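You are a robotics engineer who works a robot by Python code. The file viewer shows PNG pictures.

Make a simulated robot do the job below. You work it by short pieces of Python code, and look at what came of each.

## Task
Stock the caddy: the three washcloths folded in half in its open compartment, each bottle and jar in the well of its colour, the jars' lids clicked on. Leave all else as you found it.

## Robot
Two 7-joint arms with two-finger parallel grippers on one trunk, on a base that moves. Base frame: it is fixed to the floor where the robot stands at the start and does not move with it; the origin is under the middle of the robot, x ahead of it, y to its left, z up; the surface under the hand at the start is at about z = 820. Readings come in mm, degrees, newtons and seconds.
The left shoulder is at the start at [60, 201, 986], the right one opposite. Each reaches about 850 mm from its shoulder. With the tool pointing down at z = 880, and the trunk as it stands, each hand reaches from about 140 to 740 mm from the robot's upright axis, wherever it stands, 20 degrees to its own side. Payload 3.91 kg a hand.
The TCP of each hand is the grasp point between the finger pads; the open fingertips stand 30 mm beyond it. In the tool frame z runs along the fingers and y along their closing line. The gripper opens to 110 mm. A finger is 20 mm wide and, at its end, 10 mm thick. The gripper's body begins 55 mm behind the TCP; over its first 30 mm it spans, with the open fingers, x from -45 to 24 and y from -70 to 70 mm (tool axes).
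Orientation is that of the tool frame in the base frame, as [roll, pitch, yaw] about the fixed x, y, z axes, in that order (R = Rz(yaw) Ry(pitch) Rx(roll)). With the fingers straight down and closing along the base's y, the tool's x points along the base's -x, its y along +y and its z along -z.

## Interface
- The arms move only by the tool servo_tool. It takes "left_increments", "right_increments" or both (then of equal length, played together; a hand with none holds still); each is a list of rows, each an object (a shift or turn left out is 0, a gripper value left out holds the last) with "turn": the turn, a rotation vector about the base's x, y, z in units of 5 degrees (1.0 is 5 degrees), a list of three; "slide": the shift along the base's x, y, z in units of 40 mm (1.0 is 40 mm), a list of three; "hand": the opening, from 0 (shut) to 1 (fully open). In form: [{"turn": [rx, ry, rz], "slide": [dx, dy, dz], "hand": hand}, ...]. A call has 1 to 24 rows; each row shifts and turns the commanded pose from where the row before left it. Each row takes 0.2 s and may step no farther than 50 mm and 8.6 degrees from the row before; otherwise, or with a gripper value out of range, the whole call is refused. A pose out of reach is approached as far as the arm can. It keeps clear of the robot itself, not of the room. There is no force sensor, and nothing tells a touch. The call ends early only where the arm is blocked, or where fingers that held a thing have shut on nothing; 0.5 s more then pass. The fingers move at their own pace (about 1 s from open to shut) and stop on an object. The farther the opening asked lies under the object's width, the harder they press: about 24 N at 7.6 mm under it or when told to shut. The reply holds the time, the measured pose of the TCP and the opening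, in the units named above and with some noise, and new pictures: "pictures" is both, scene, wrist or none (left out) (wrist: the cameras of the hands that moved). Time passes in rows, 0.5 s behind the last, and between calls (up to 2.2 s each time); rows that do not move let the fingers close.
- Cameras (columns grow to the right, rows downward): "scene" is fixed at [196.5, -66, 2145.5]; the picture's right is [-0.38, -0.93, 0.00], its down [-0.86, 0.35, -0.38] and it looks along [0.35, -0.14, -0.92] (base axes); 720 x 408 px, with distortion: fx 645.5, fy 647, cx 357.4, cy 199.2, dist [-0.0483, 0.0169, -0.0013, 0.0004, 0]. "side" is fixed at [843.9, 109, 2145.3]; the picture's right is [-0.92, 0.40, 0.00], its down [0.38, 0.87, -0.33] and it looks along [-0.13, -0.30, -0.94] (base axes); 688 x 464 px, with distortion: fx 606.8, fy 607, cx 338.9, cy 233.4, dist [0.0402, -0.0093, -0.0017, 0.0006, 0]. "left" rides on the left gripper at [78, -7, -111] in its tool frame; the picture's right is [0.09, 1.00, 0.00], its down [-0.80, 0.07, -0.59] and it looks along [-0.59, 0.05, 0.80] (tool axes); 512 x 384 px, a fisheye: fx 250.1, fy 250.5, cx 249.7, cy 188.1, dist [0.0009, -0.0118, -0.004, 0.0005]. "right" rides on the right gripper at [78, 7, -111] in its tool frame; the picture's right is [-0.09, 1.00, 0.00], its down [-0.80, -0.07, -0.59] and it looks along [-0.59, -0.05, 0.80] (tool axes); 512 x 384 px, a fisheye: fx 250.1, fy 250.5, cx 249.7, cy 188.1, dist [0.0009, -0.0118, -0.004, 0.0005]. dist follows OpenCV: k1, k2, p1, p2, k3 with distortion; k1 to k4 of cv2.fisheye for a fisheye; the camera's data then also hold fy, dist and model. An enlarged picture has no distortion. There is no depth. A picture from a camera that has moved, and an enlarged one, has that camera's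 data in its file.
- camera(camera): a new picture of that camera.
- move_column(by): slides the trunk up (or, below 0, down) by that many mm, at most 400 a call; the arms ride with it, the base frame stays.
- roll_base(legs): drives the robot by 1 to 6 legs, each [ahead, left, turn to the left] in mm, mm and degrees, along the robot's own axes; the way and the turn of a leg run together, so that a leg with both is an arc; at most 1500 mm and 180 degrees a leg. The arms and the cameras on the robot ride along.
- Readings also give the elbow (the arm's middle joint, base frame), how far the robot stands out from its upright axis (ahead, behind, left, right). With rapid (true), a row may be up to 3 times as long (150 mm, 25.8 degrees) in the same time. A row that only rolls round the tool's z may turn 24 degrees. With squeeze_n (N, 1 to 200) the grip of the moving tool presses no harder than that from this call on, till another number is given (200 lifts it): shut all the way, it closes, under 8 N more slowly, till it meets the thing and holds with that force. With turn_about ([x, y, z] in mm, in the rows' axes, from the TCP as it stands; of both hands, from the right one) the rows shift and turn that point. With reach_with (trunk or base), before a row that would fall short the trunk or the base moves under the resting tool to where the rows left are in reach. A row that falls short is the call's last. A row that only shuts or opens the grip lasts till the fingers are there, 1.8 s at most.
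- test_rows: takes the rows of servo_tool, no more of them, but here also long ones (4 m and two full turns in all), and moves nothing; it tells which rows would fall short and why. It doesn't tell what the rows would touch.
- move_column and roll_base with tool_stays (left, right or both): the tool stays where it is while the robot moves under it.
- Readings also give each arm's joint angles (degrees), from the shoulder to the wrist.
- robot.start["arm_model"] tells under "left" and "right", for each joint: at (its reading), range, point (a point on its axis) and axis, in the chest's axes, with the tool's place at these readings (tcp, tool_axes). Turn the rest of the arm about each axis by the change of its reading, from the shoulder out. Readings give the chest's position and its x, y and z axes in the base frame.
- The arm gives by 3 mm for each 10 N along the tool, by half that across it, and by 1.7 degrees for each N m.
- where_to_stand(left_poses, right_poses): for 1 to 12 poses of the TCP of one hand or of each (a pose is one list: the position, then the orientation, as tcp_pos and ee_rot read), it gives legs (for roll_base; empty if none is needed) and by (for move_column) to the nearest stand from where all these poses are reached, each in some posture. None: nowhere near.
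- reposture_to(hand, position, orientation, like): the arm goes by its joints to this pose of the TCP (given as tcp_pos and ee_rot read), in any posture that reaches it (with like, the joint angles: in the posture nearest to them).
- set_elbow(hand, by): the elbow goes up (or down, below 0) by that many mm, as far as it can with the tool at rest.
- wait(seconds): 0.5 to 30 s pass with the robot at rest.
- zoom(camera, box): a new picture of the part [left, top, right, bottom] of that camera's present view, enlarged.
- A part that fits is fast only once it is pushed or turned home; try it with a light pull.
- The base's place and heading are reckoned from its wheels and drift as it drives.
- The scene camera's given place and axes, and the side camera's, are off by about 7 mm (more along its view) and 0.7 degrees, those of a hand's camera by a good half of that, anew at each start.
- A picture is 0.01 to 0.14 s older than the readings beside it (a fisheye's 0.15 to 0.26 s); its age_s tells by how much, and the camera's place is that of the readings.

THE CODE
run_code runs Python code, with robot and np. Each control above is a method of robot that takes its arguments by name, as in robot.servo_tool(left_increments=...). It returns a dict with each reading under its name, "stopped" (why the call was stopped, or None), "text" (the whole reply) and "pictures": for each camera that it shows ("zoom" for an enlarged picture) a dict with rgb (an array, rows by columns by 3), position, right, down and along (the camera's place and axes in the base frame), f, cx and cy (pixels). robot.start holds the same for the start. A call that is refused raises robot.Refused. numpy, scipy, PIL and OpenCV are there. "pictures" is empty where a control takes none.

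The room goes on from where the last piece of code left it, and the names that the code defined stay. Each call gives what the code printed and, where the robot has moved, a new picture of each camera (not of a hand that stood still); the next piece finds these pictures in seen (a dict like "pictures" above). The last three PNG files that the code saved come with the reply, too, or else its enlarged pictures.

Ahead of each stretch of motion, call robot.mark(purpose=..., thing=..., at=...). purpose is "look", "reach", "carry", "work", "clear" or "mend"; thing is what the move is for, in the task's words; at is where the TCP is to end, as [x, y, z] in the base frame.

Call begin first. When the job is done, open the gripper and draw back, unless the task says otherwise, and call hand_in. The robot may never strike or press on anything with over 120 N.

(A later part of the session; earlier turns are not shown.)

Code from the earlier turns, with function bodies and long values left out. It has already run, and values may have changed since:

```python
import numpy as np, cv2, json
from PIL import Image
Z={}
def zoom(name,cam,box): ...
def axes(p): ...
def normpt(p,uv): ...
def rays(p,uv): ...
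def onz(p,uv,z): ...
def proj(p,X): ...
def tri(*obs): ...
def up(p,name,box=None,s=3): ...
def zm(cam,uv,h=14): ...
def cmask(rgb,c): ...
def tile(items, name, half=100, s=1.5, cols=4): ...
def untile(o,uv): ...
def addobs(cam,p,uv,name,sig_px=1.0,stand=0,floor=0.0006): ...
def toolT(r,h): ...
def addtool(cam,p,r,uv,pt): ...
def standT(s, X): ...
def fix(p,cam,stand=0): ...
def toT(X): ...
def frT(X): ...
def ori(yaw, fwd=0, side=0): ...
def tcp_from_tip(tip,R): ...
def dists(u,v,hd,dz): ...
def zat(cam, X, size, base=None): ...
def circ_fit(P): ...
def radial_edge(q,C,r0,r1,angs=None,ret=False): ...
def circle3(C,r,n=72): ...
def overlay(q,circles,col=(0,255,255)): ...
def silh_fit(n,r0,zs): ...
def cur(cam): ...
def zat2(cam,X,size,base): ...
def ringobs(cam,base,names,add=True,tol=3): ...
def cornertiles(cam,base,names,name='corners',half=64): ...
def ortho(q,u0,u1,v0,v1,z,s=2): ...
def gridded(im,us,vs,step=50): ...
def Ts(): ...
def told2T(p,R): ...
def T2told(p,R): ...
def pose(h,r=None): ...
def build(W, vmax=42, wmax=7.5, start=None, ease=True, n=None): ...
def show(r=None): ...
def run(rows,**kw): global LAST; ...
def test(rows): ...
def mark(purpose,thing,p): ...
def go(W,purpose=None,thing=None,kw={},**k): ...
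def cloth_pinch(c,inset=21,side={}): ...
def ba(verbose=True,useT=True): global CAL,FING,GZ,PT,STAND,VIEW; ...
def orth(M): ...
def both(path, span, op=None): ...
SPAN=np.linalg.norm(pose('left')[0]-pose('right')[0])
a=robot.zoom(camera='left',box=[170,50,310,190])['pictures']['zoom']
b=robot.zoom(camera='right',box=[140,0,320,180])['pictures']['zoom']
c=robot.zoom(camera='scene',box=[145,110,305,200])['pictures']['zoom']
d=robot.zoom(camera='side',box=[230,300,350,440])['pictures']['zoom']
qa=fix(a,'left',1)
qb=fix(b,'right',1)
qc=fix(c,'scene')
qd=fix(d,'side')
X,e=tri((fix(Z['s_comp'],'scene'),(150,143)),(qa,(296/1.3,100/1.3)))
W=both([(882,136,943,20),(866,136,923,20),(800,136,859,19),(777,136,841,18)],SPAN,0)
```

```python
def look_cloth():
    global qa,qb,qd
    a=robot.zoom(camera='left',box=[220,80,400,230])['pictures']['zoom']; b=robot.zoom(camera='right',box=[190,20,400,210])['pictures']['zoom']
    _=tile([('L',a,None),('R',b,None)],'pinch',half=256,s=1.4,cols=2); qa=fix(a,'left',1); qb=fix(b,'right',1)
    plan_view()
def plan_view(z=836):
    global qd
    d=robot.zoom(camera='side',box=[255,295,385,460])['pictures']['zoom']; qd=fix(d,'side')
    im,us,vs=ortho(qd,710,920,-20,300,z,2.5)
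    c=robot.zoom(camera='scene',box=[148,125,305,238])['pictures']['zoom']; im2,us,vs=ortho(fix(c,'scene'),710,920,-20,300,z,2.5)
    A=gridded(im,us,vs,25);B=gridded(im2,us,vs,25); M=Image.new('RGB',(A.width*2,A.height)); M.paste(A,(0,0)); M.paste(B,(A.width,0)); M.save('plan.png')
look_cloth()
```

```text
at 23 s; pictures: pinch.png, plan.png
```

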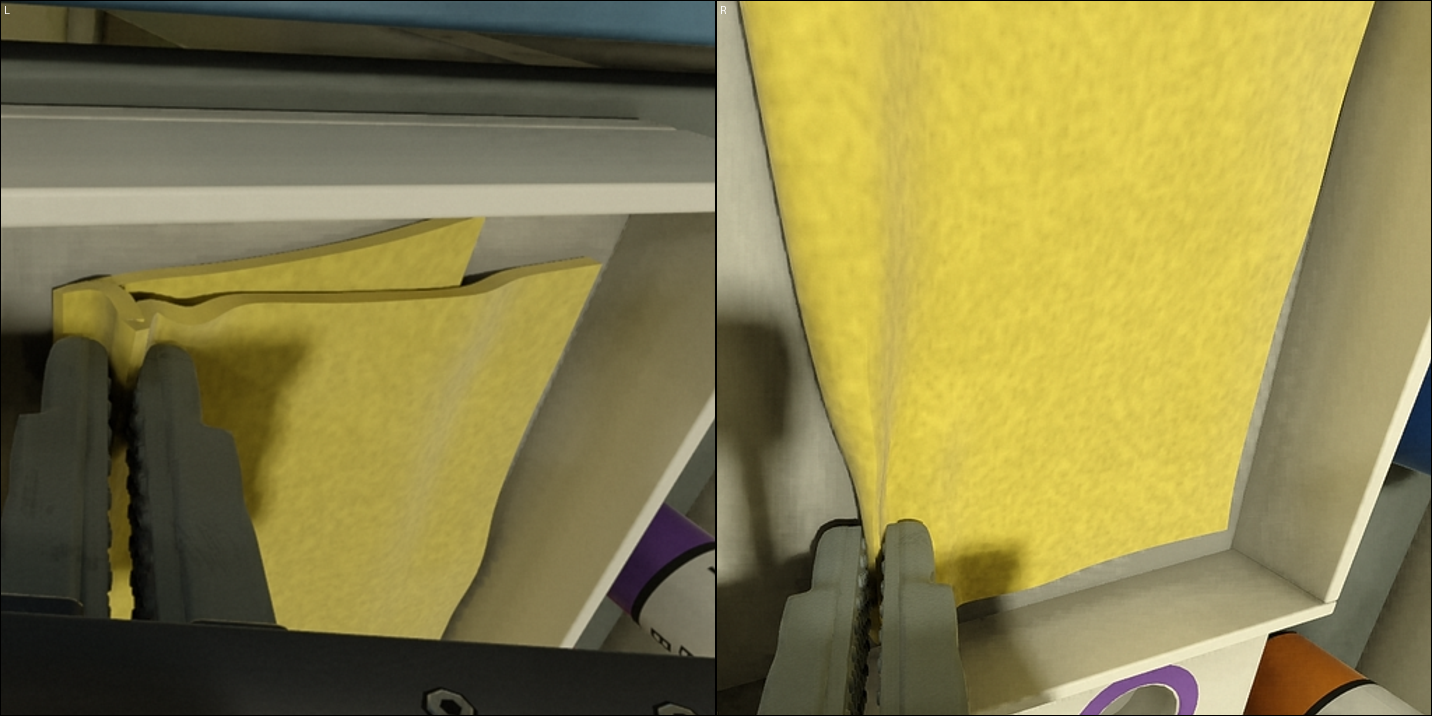

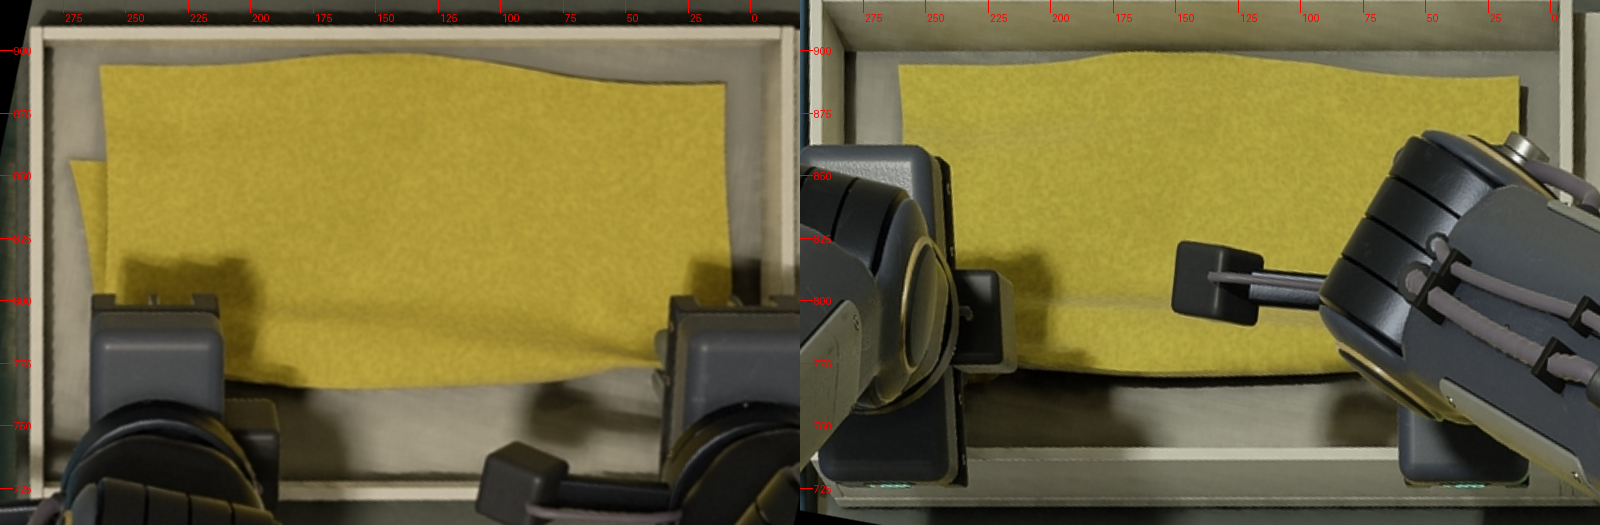

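```python
R5=ori(90,4)
W={'left':[(tcp_from_tip((757,244,841),R5),R5,0)],'right':[(tcp_from_tip((761,29.5,841),R5),R5,0)]}
go(W,'work','yellow washcloth',vmax=8,wmax=4); show(); look_cloth()
```

```text
left tcp [754.8 243.7 870.9] tip [756.9 243.8 841. ] z-axis [4.  0.2] yaw 90.1 w 4.2 elbow [ 513.  267. 1291.] [13.0, 52.2, 3.3, 81.4, -32.4, 42.8, -82.7]
right tcp [759.7  29.8 871.2] tip [761.7  29.8 841.3] z-axis [ 3.8 -0.1] yaw 90.1 w 4.2 elbow [ 563. -143. 1264.] [-29.8, 73.1, -4.6, 64.6, -20.1, 50.5, 135.6]
t 24.2 chest z 1116.5 stopped None
at 24 s; pictures: scene, right, left, side, pinch.png, plan.png
```

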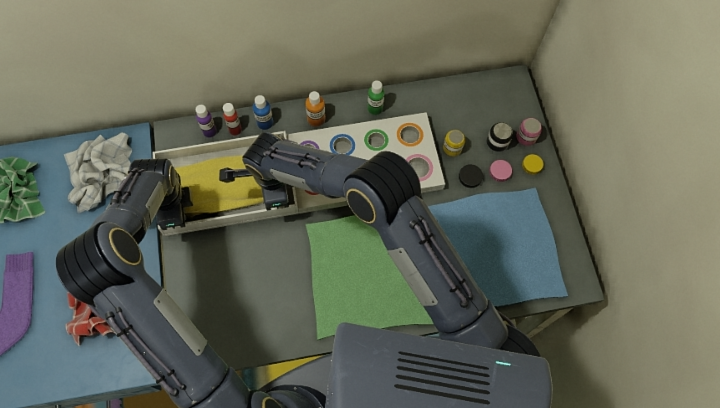

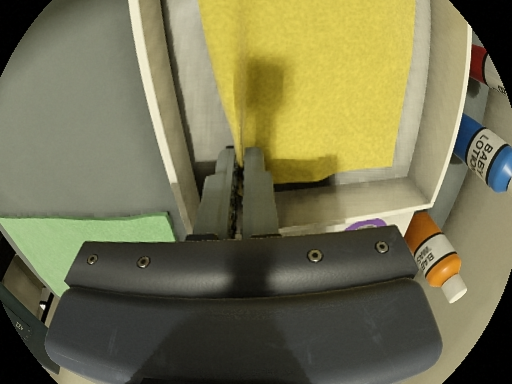

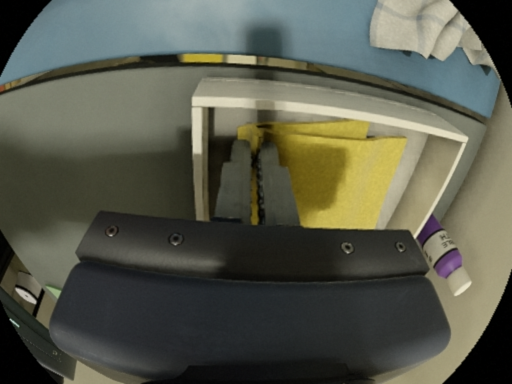

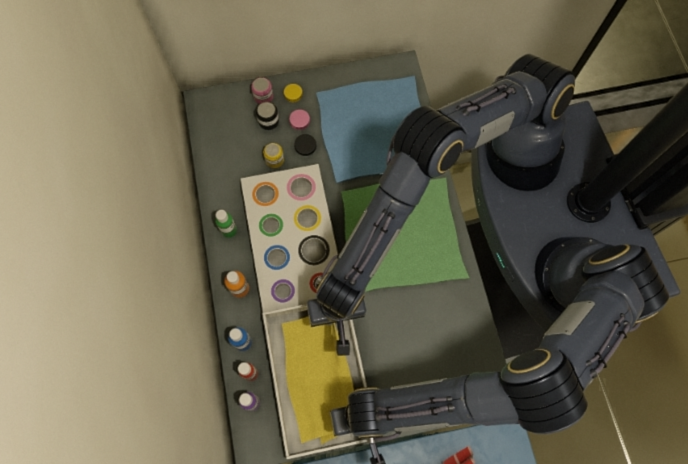

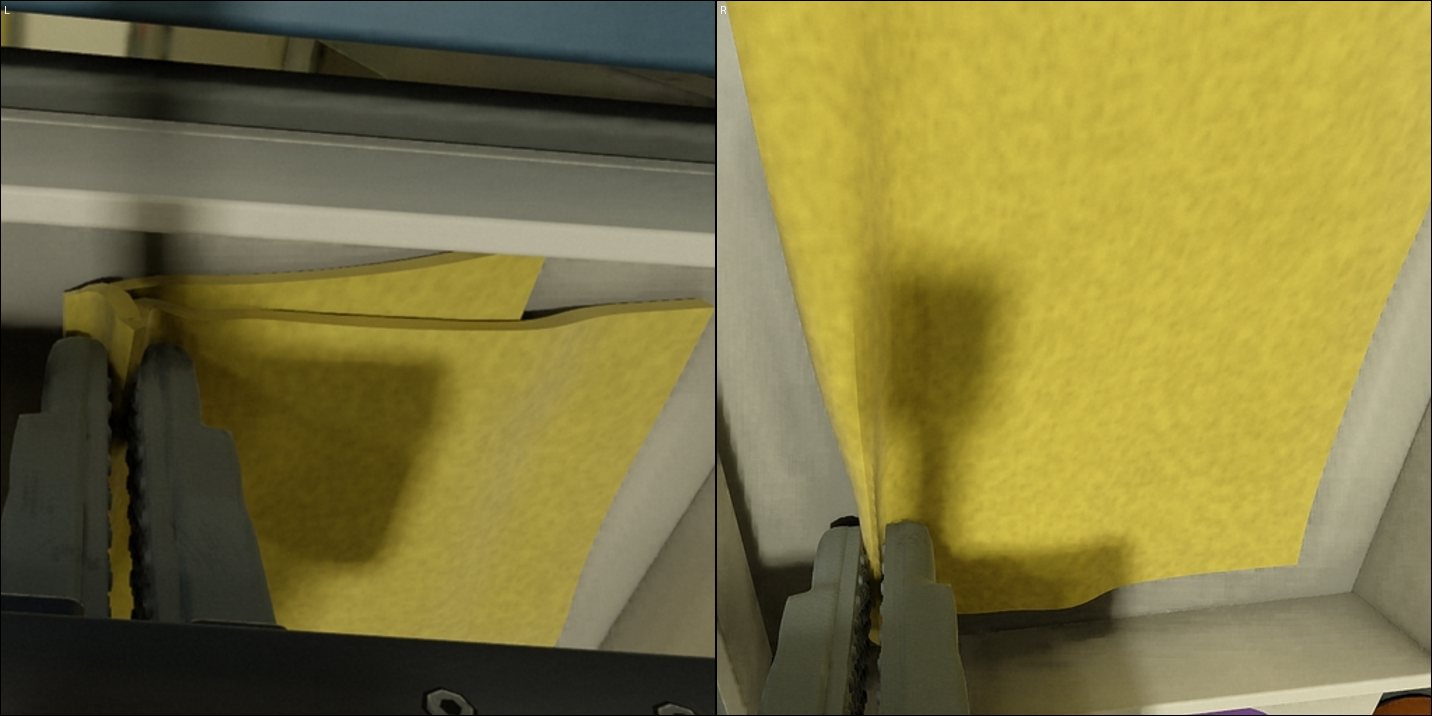

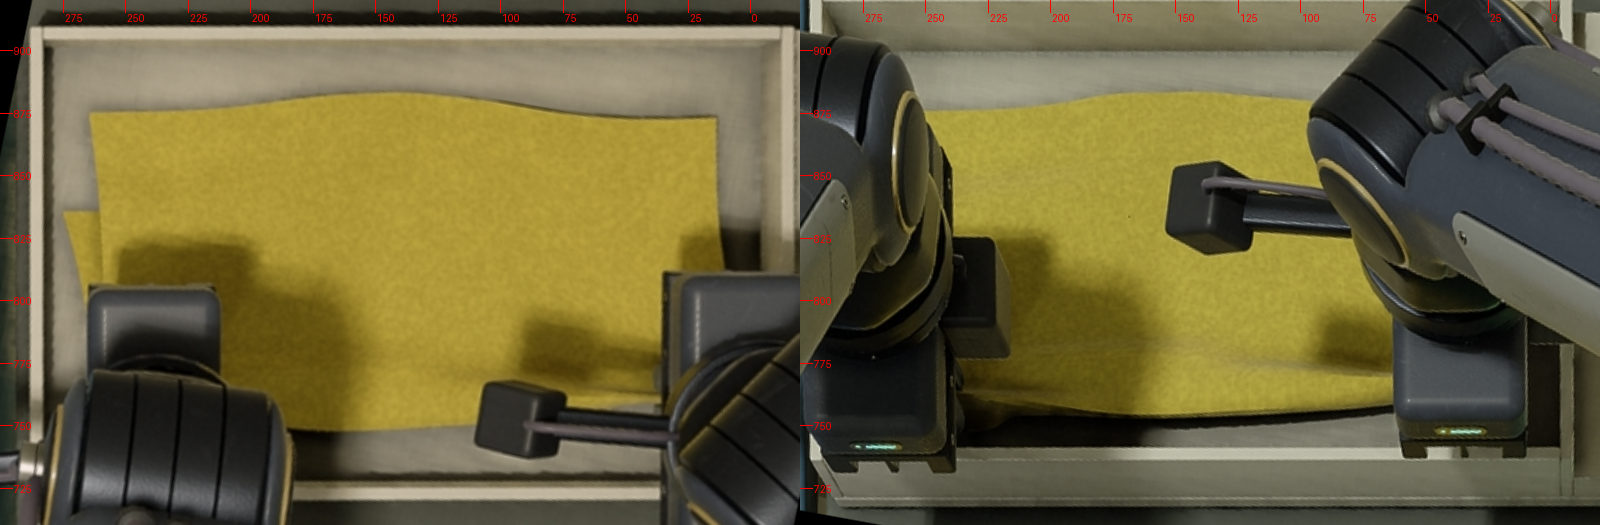

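```python
W=both([(790,136,885,14),(850,136,942,26),(884,136,957,32),(890,136,940,34),(868,136,917,35),(815,136,890,36)],SPAN,0)
rows,paths=build(W,vmax=[24,26,20,14,16,18]); print(test(rows),len(rows['left']))
W2=both([(790,136,885,14),(850,136,942,26),(886,136,957,32)],SPAN,0)
go(W2,'mend','yellow washcloth',vmax=[24,26,20]); show()
a=robot.zoom(camera='left',box=[130,50,310,230])['pictures']['zoom']; b=robot.zoom(camera='right',box=[120,20,320,220])['pictures']['zoom']
_=tile([('L',a,None),('R',b,None)],'pinch',half=256,s=1.3,cols=2)
c=robot.zoom(camera='scene',box=[145,110,305,200])['pictures']['zoom']; Image.fromarray(c['rgb']).save('sc.png')
```

```text
every row is in reach 15
left tcp [870.1 243.7 982.6] tip [885.9 243.7 957.1] z-axis [31.9  0.1] yaw 90.1 w 4.2 elbow [ 492.  262. 1319.] [11.0, 46.5, 6.3, 75.7, -34.2, 27.1, -81.5]
right tcp [869.4  29.2 982.1] tip [885.2  29.1 956.6] z-axis [31.8 -0.1] yaw 89.8 w 3.9 elbow [ 529. -126. 1301.] [-37.8, 68.0, -18.2, 60.5, -28.8, 38.8, 142.5]
t 26.3 chest z 1116.5 stopped None
at 27 s; pictures: scene, right, left, side, pinch.png, sc.png
```

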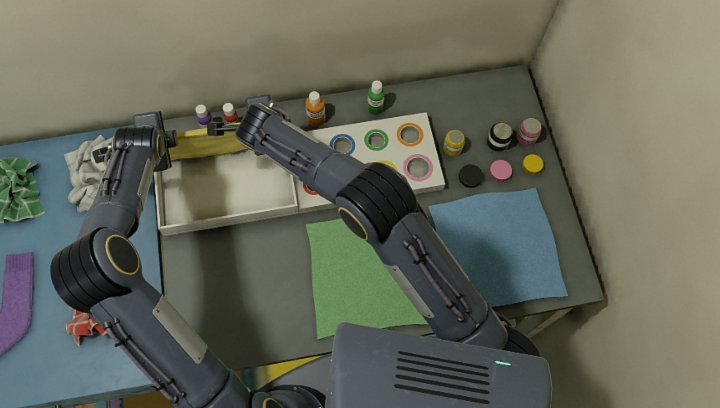

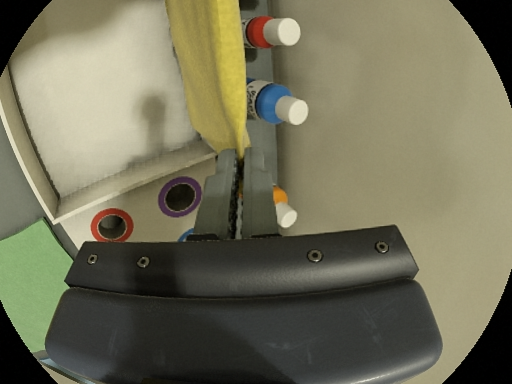

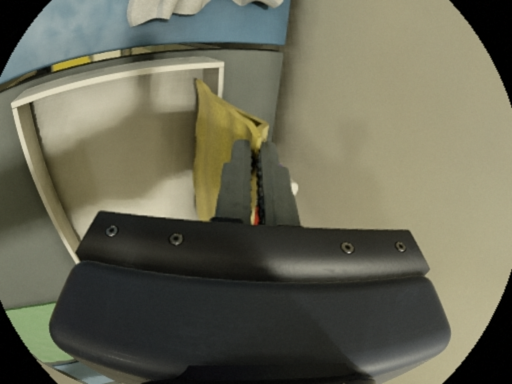

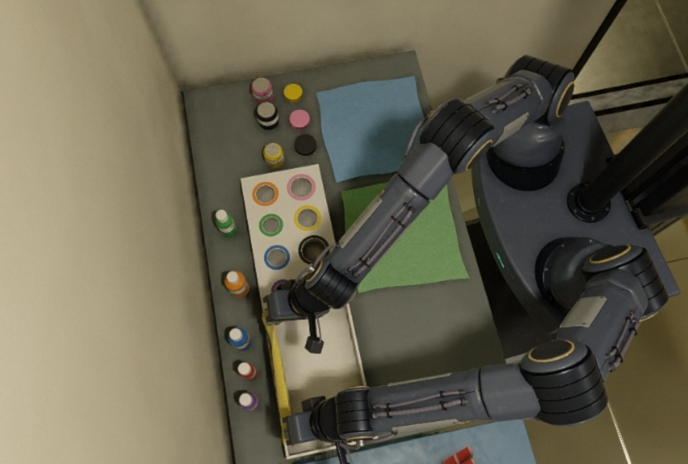

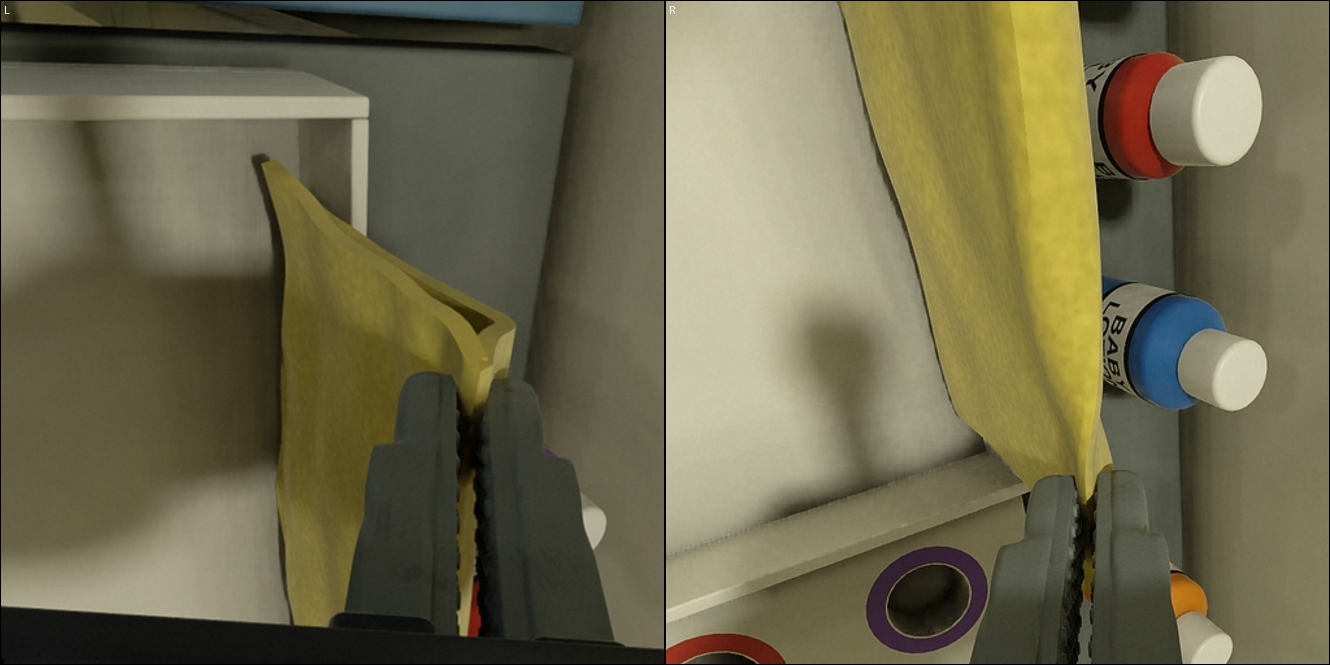

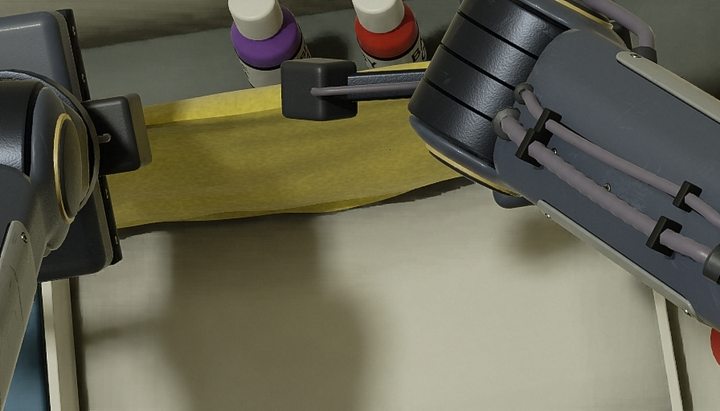

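```python
W=both([(878,136,938,34),(858,136,916,35),(812,136,890,36)],SPAN,0)
go(W,'work','yellow washcloth',vmax=16); show()
def look_cloth():
    global qa,qb,qd
    a=robot.zoom(camera='left',box=[150,50,350,230])['pictures']['zoom']; b=robot.zoom(camera='right',box=[150,20,370,210])['pictures']['zoom']
    _=tile([('L',a,None),('R',b,None)],'pinch',half=256,s=1.4,cols=2); qa=fix(a,'left',1); qb=fix(b,'right',1)
    plan_view()
look_cloth()
```

```text
left tcp [794.8 242.  913.8] tip [812.4 242.1 889.5] z-axis [35.9  0.2] yaw 90.1 w 4.2 elbow [ 491.  239. 1335.] [4.6, 44.7, -11.4, 97.4, -38.5, -0.4, -72.2]
right tcp [795.   28.9 914. ] tip [812.6  28.8 889.7] z-axis [36.  -0.1] yaw 89.9 w 3.9 elbow [ 464.  -55. 1299.] [-54.2, 73.1, -35.7, 81.8, -22.0, 17.2, 154.4]
t 28.9 chest z 1115.9 stopped None
at 30 s; pictures: scene, right, left, side, pinch.png, plan.png
```

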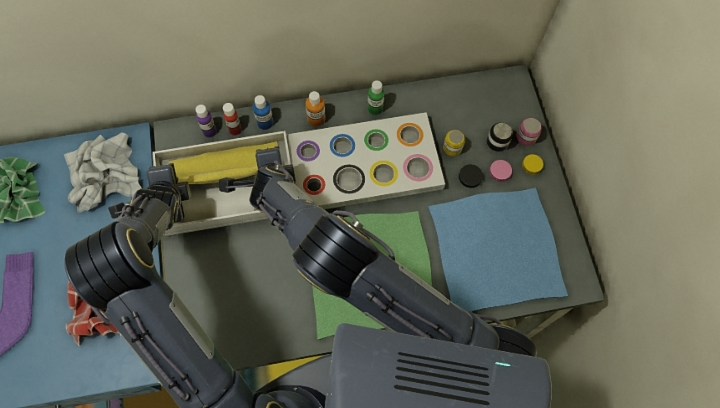

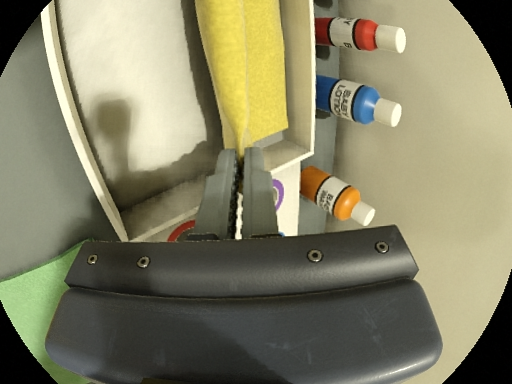

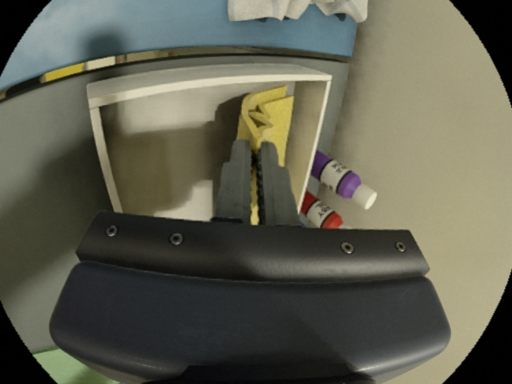

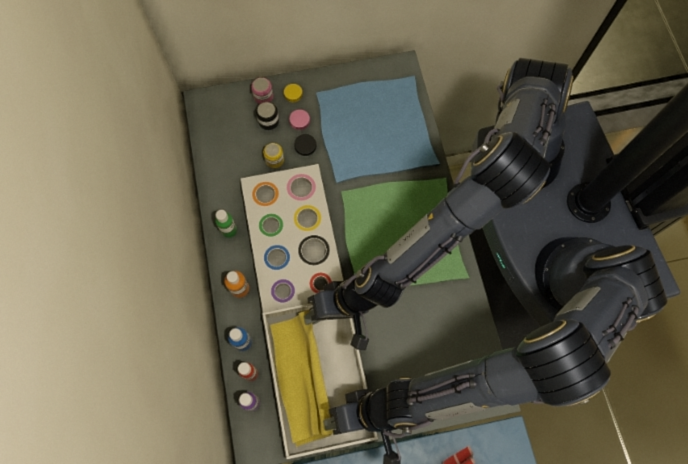

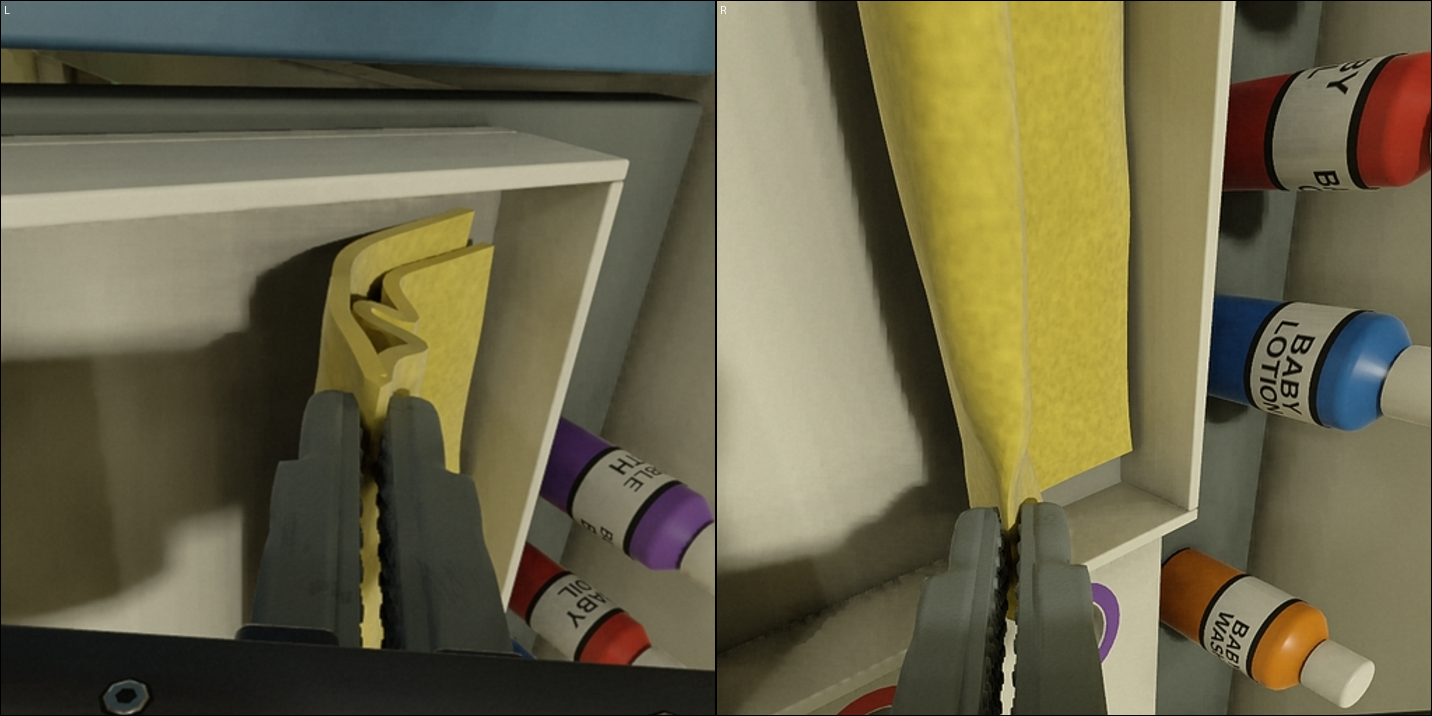

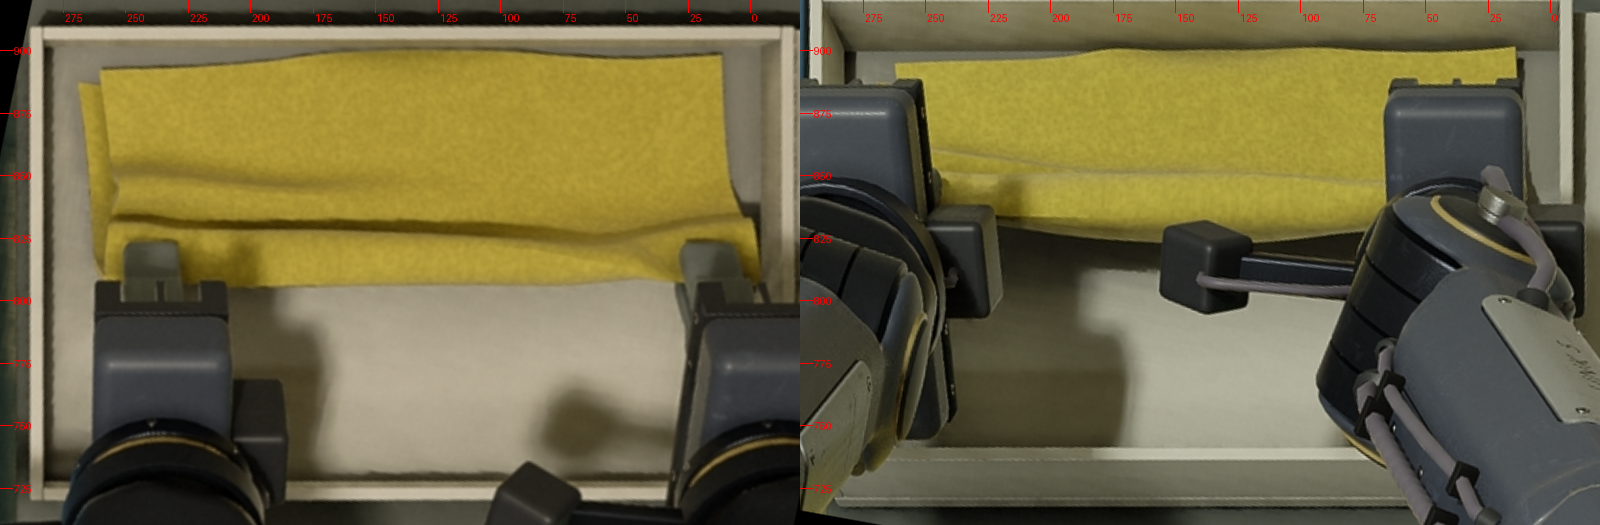

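```python
W=both([(793,136,872,36),(782,136,857,36)],SPAN,0)
go(W,'work','yellow washcloth',vmax=14); show(); look_cloth()
```

```text
left tcp [764.2 243.1 881.6] tip [781.8 243.2 857.3] z-axis [35.9  0.2] yaw 90.1 w 4.2 elbow [ 504.  223. 1328.] [1.5, 47.4, -18.9, 103.1, -36.3, -10.0, -72.5]
right tcp [764.   29.8 881.4] tip [781.6  29.8 857.1] z-axis [36.  -0.1] yaw 89.9 w 3.9 elbow [ 439.  -25. 1279.] [-59.9, 78.1, -40.0, 86.9, -12.5, 11.2, 152.6]
t 32.0 chest z 1115.5 stopped None
at 32 s; pictures: scene, right, left, side, pinch.png, plan.png
```

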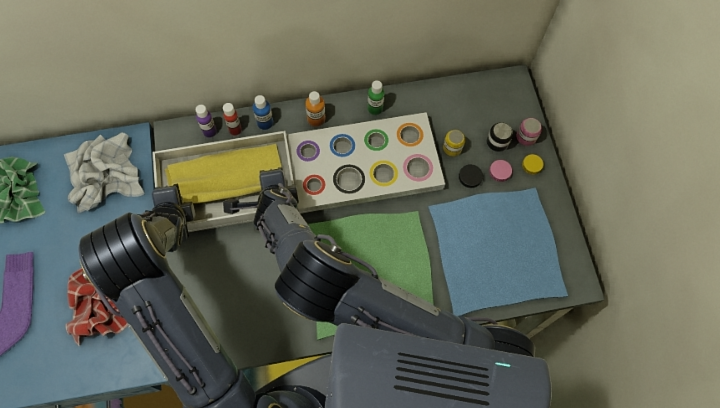

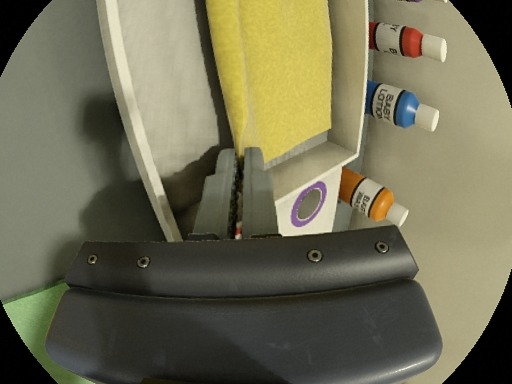

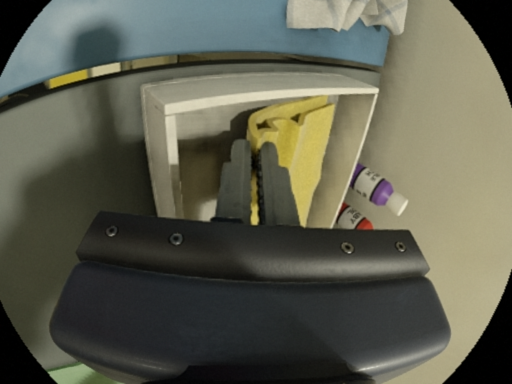

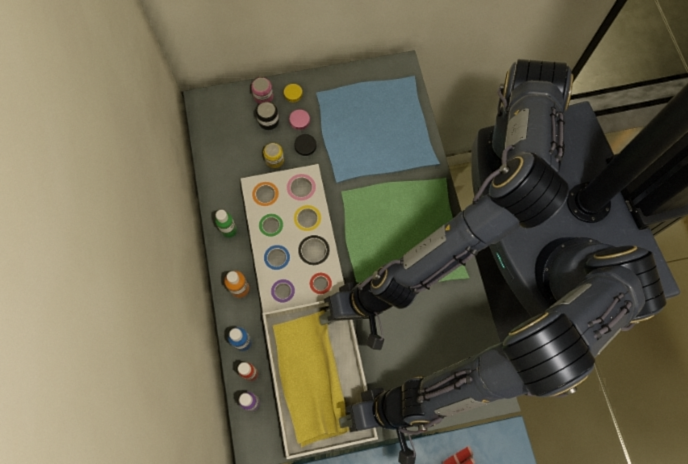

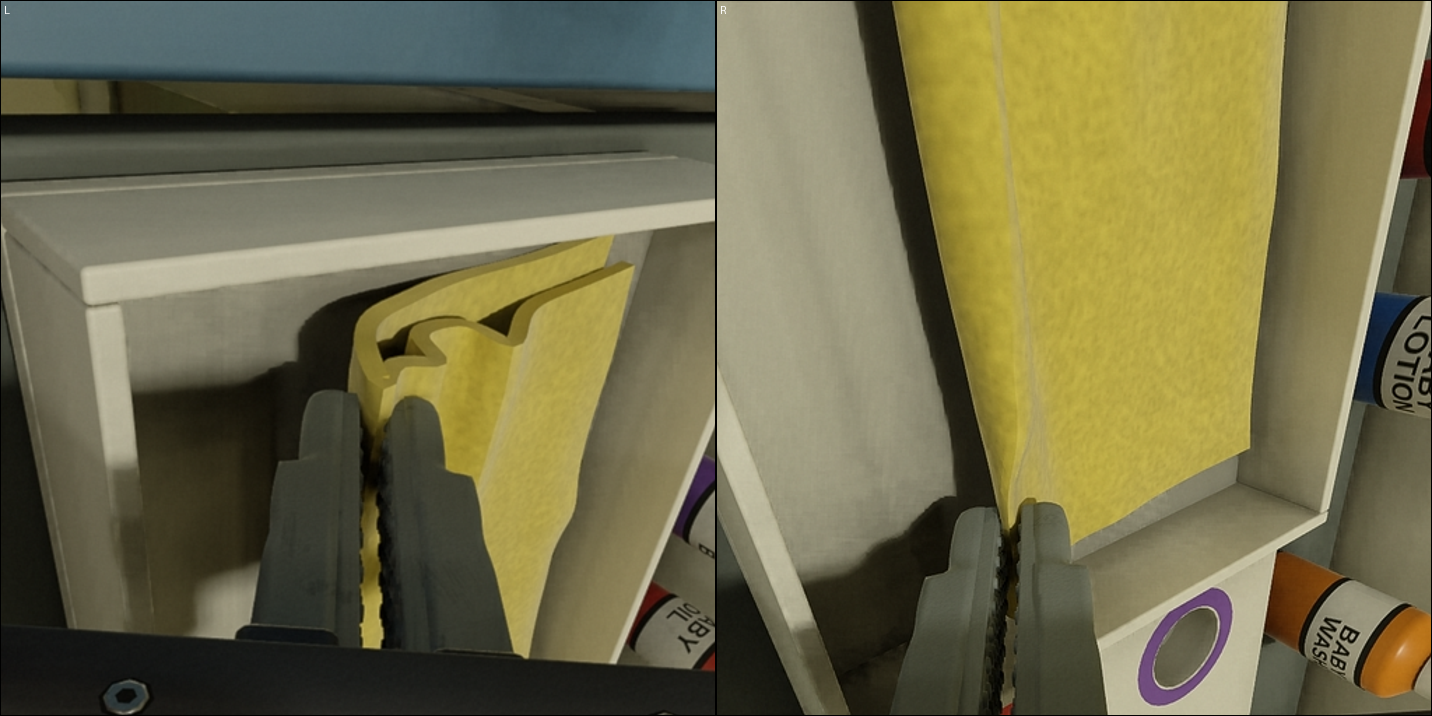

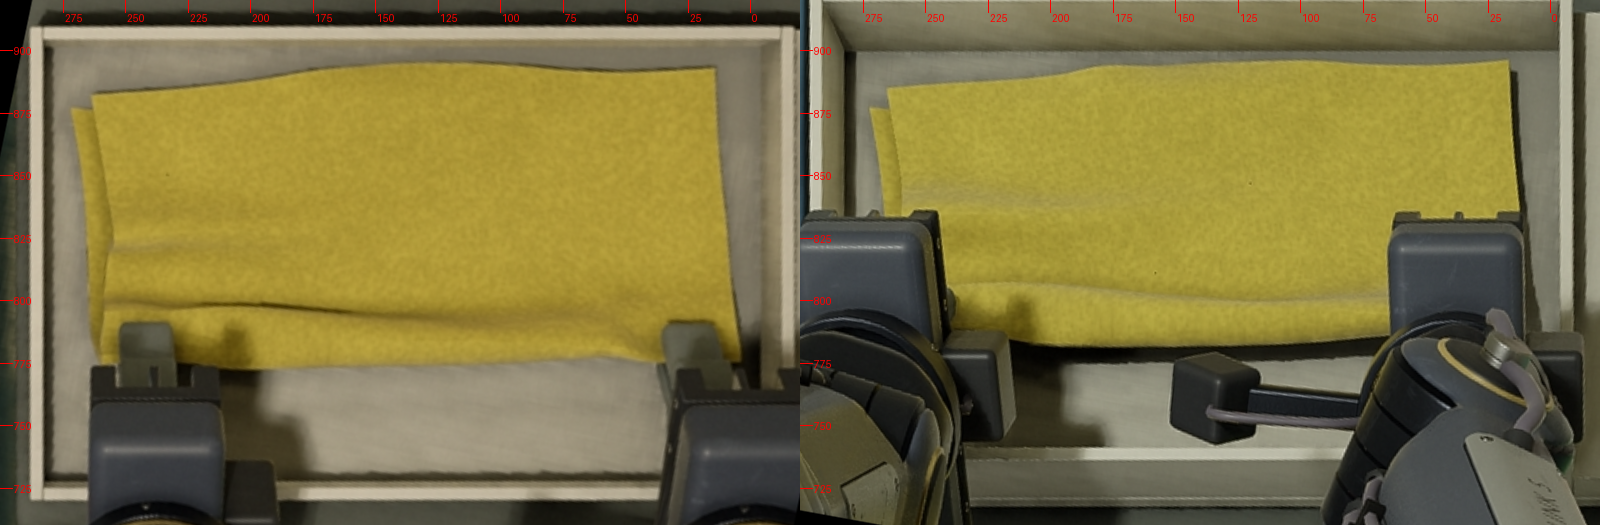

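```python
W=both([(781,136,853,36,0)],SPAN); rows,_=build(W)
for h in rows: rows[h]+=[{'hand':24/110}]
mark('clear','yellow washcloth',W['right'][-1][0]); run(rows)
W=both([(768,136,876,32,28),(745,125,925,22,36)],SPAN)
go(W,'clear','yellow washcloth',vmax=22); show()
def look_cloth():
    global qa,qb,qd
    a=robot.zoom(camera='left',box=[190,50,390,230])['pictures']['zoom']; b=robot.zoom(camera='right',box=[180,20,400,210])['pictures']['zoom']
    _=tile([('L',a,None),('R',b,None)],'pinch',half=256,s=1.4,cols=2); qa=fix(a,'left',1); qb=fix(b,'right',1)
    plan_view()
look_cloth()
```

```text
left tcp [733.7 231.4 953.2] tip [744.8 231.5 925.3] z-axis [21.8  0.2] yaw 89.9 w 34.7 elbow [ 440.  258. 1368.] [8.9, 34.1, -0.3, 102.0, -36.6, 22.7, -76.0]
right tcp [733.8  18.3 952.8] tip [745.   18.4 925. ] z-axis [22.   0.2] yaw 90.4 w 36.1 elbow [ 458. -105. 1352.] [-52.6, 60.4, -27.9, 87.4, -11.8, 30.9, 138.8]
t 34.2 chest z 1115.4 stopped None
at 34 s; pictures: scene, right, left, side, pinch.png, plan.png
```

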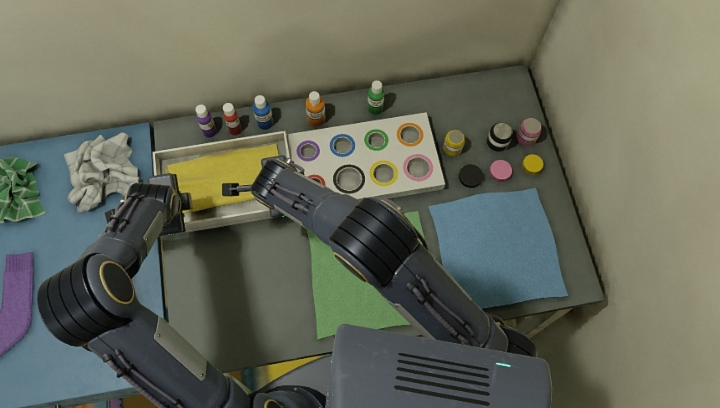

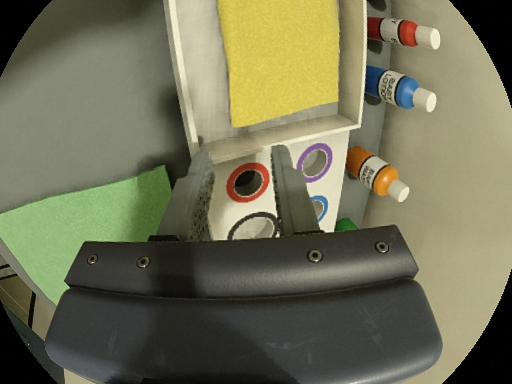

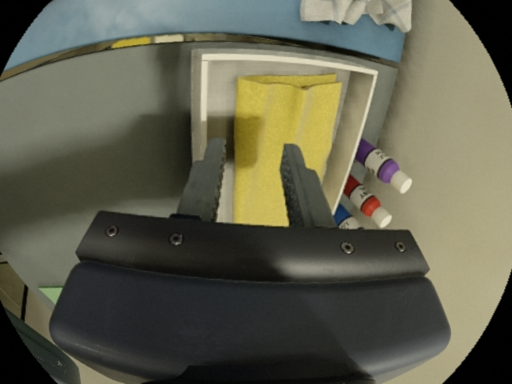

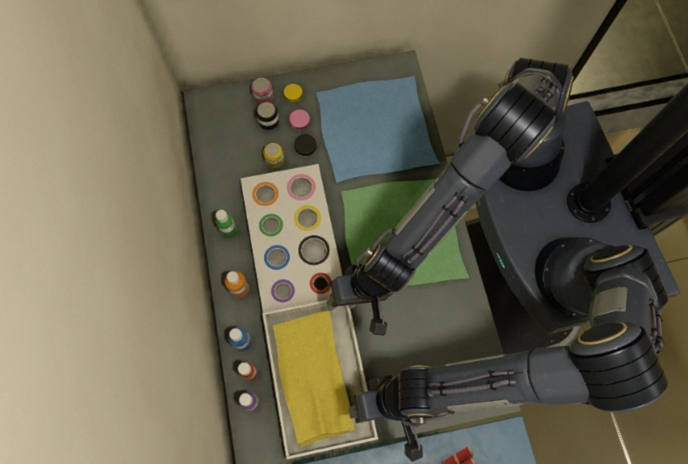

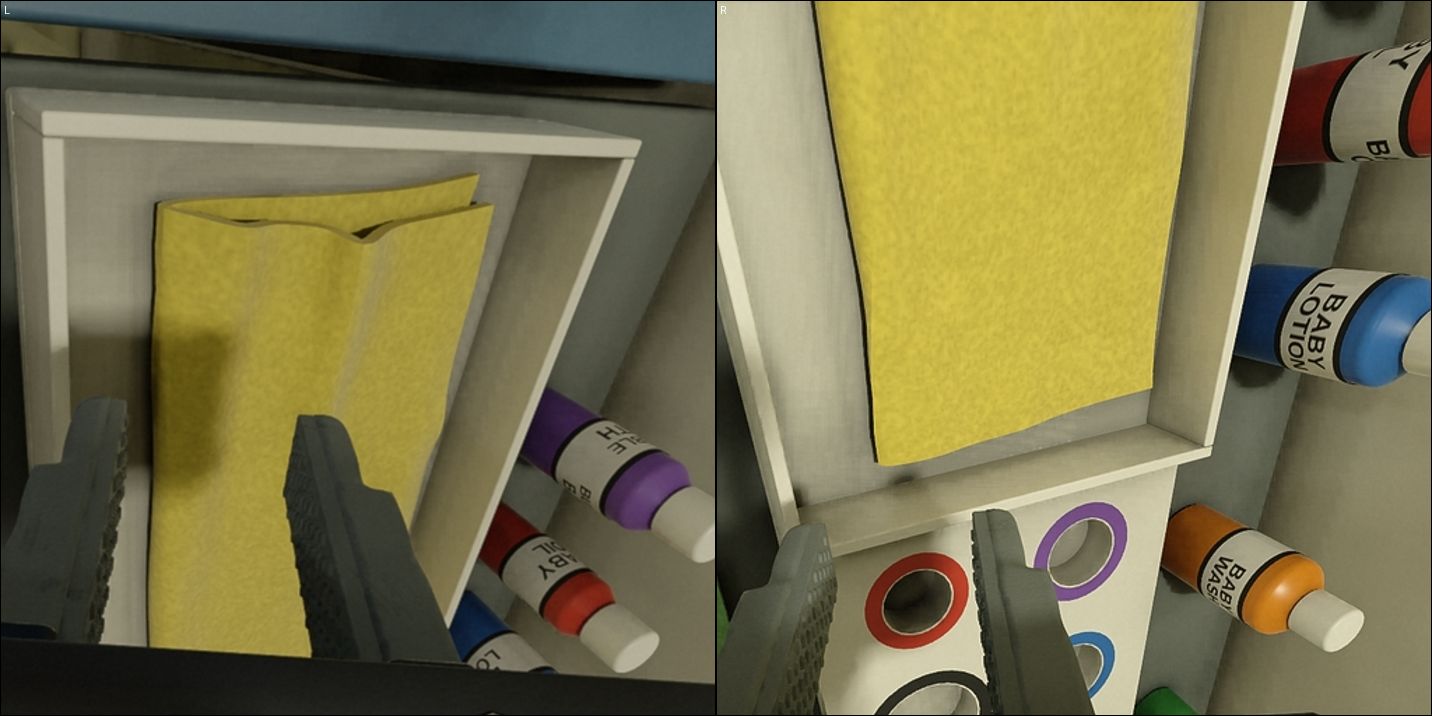

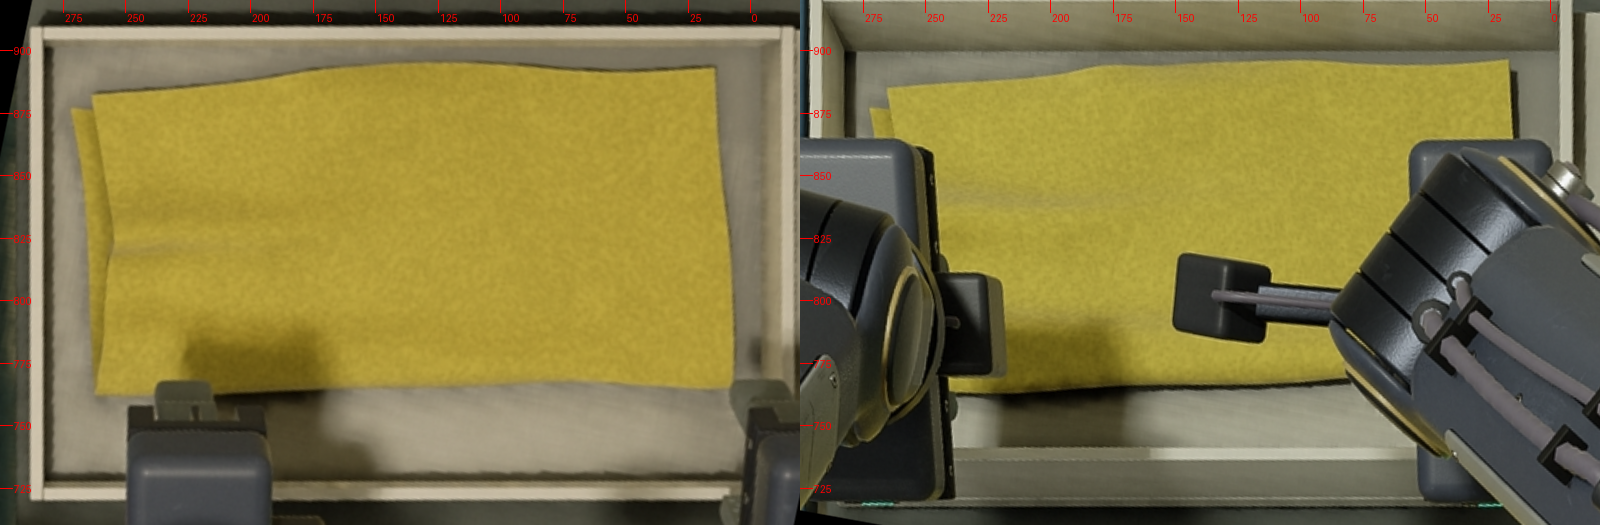

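```python
def pinch(c,thing,via):
    global SPAN
    pl,pr,yw=cloth_pinch(c); print(pl,pr,yw); Rw=ori(yw); ZP=823+30
    W={h:[(tcp_from_tip((v[0],v[1]+s*107,v[2]),ori(yw,v[3])),ori(yw,v[3]),50) for v in via]+[((*p[:2],ZP+22),Rw,50),((*p[:2],ZP),Rw,50)] for h,p,s in(('left',pl,1),('right',pr,-1))}
    rows,_=build(W,vmax=[42]*(len(via)+1)+[12]); t=test(rows); print(t)
    assert t=='every row is in reach'
    for h in rows: rows[h]+=[{'hand':50/110},{'hand':0.0}]
    mark('reach',thing,(*pr[:2],ZP)); run(rows); show()
    SPAN=np.linalg.norm(pose('left')[0]-pose('right')[0]); print(SPAN)
    a=robot.zoom(camera='left',box=[80,70,430,230])['pictures']['zoom']; b=robot.zoom(camera='right',box=[80,70,430,230])['pictures']['zoom']
    _=tile([('L',a,None),('R',b,None)],'pinch',half=256,s=1.5,cols=2)
    return fix(a,'left',1),fix(b,'right',1)
qa,qb=pinch('cG','green washcloth',[(660,5,905,10)])
```

```text
[566.5 -34.4 827.5] [ 556.2 -247.5  825.8] 87.21223357561601
every row is in reach
left tcp [565.9 -35.9 854.2] tip [565.9 -35.9 824.2] z-axis [-0.1 -0.1] yaw 87.5 w 6.2 elbow [ 502.   68. 1348.] [-31.9, 55.1, -5.7, 115.9, -35.0, 22.6, -34.7]
right tcp [ 555.9 -249.1  853.9] tip [ 556.1 -249.1  823.9] z-axis [0.2 0.1] yaw 86.8 w 4.2 elbow [ 515. -263. 1369.] [-21.4, 45.4, -26.1, 131.0, -14.0, 7.4, 113.6]
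t 42.0 chest z 1115.8 stopped None
213.49468377456142
at 42 s; pictures: scene, right, left, side, pinch.png
```

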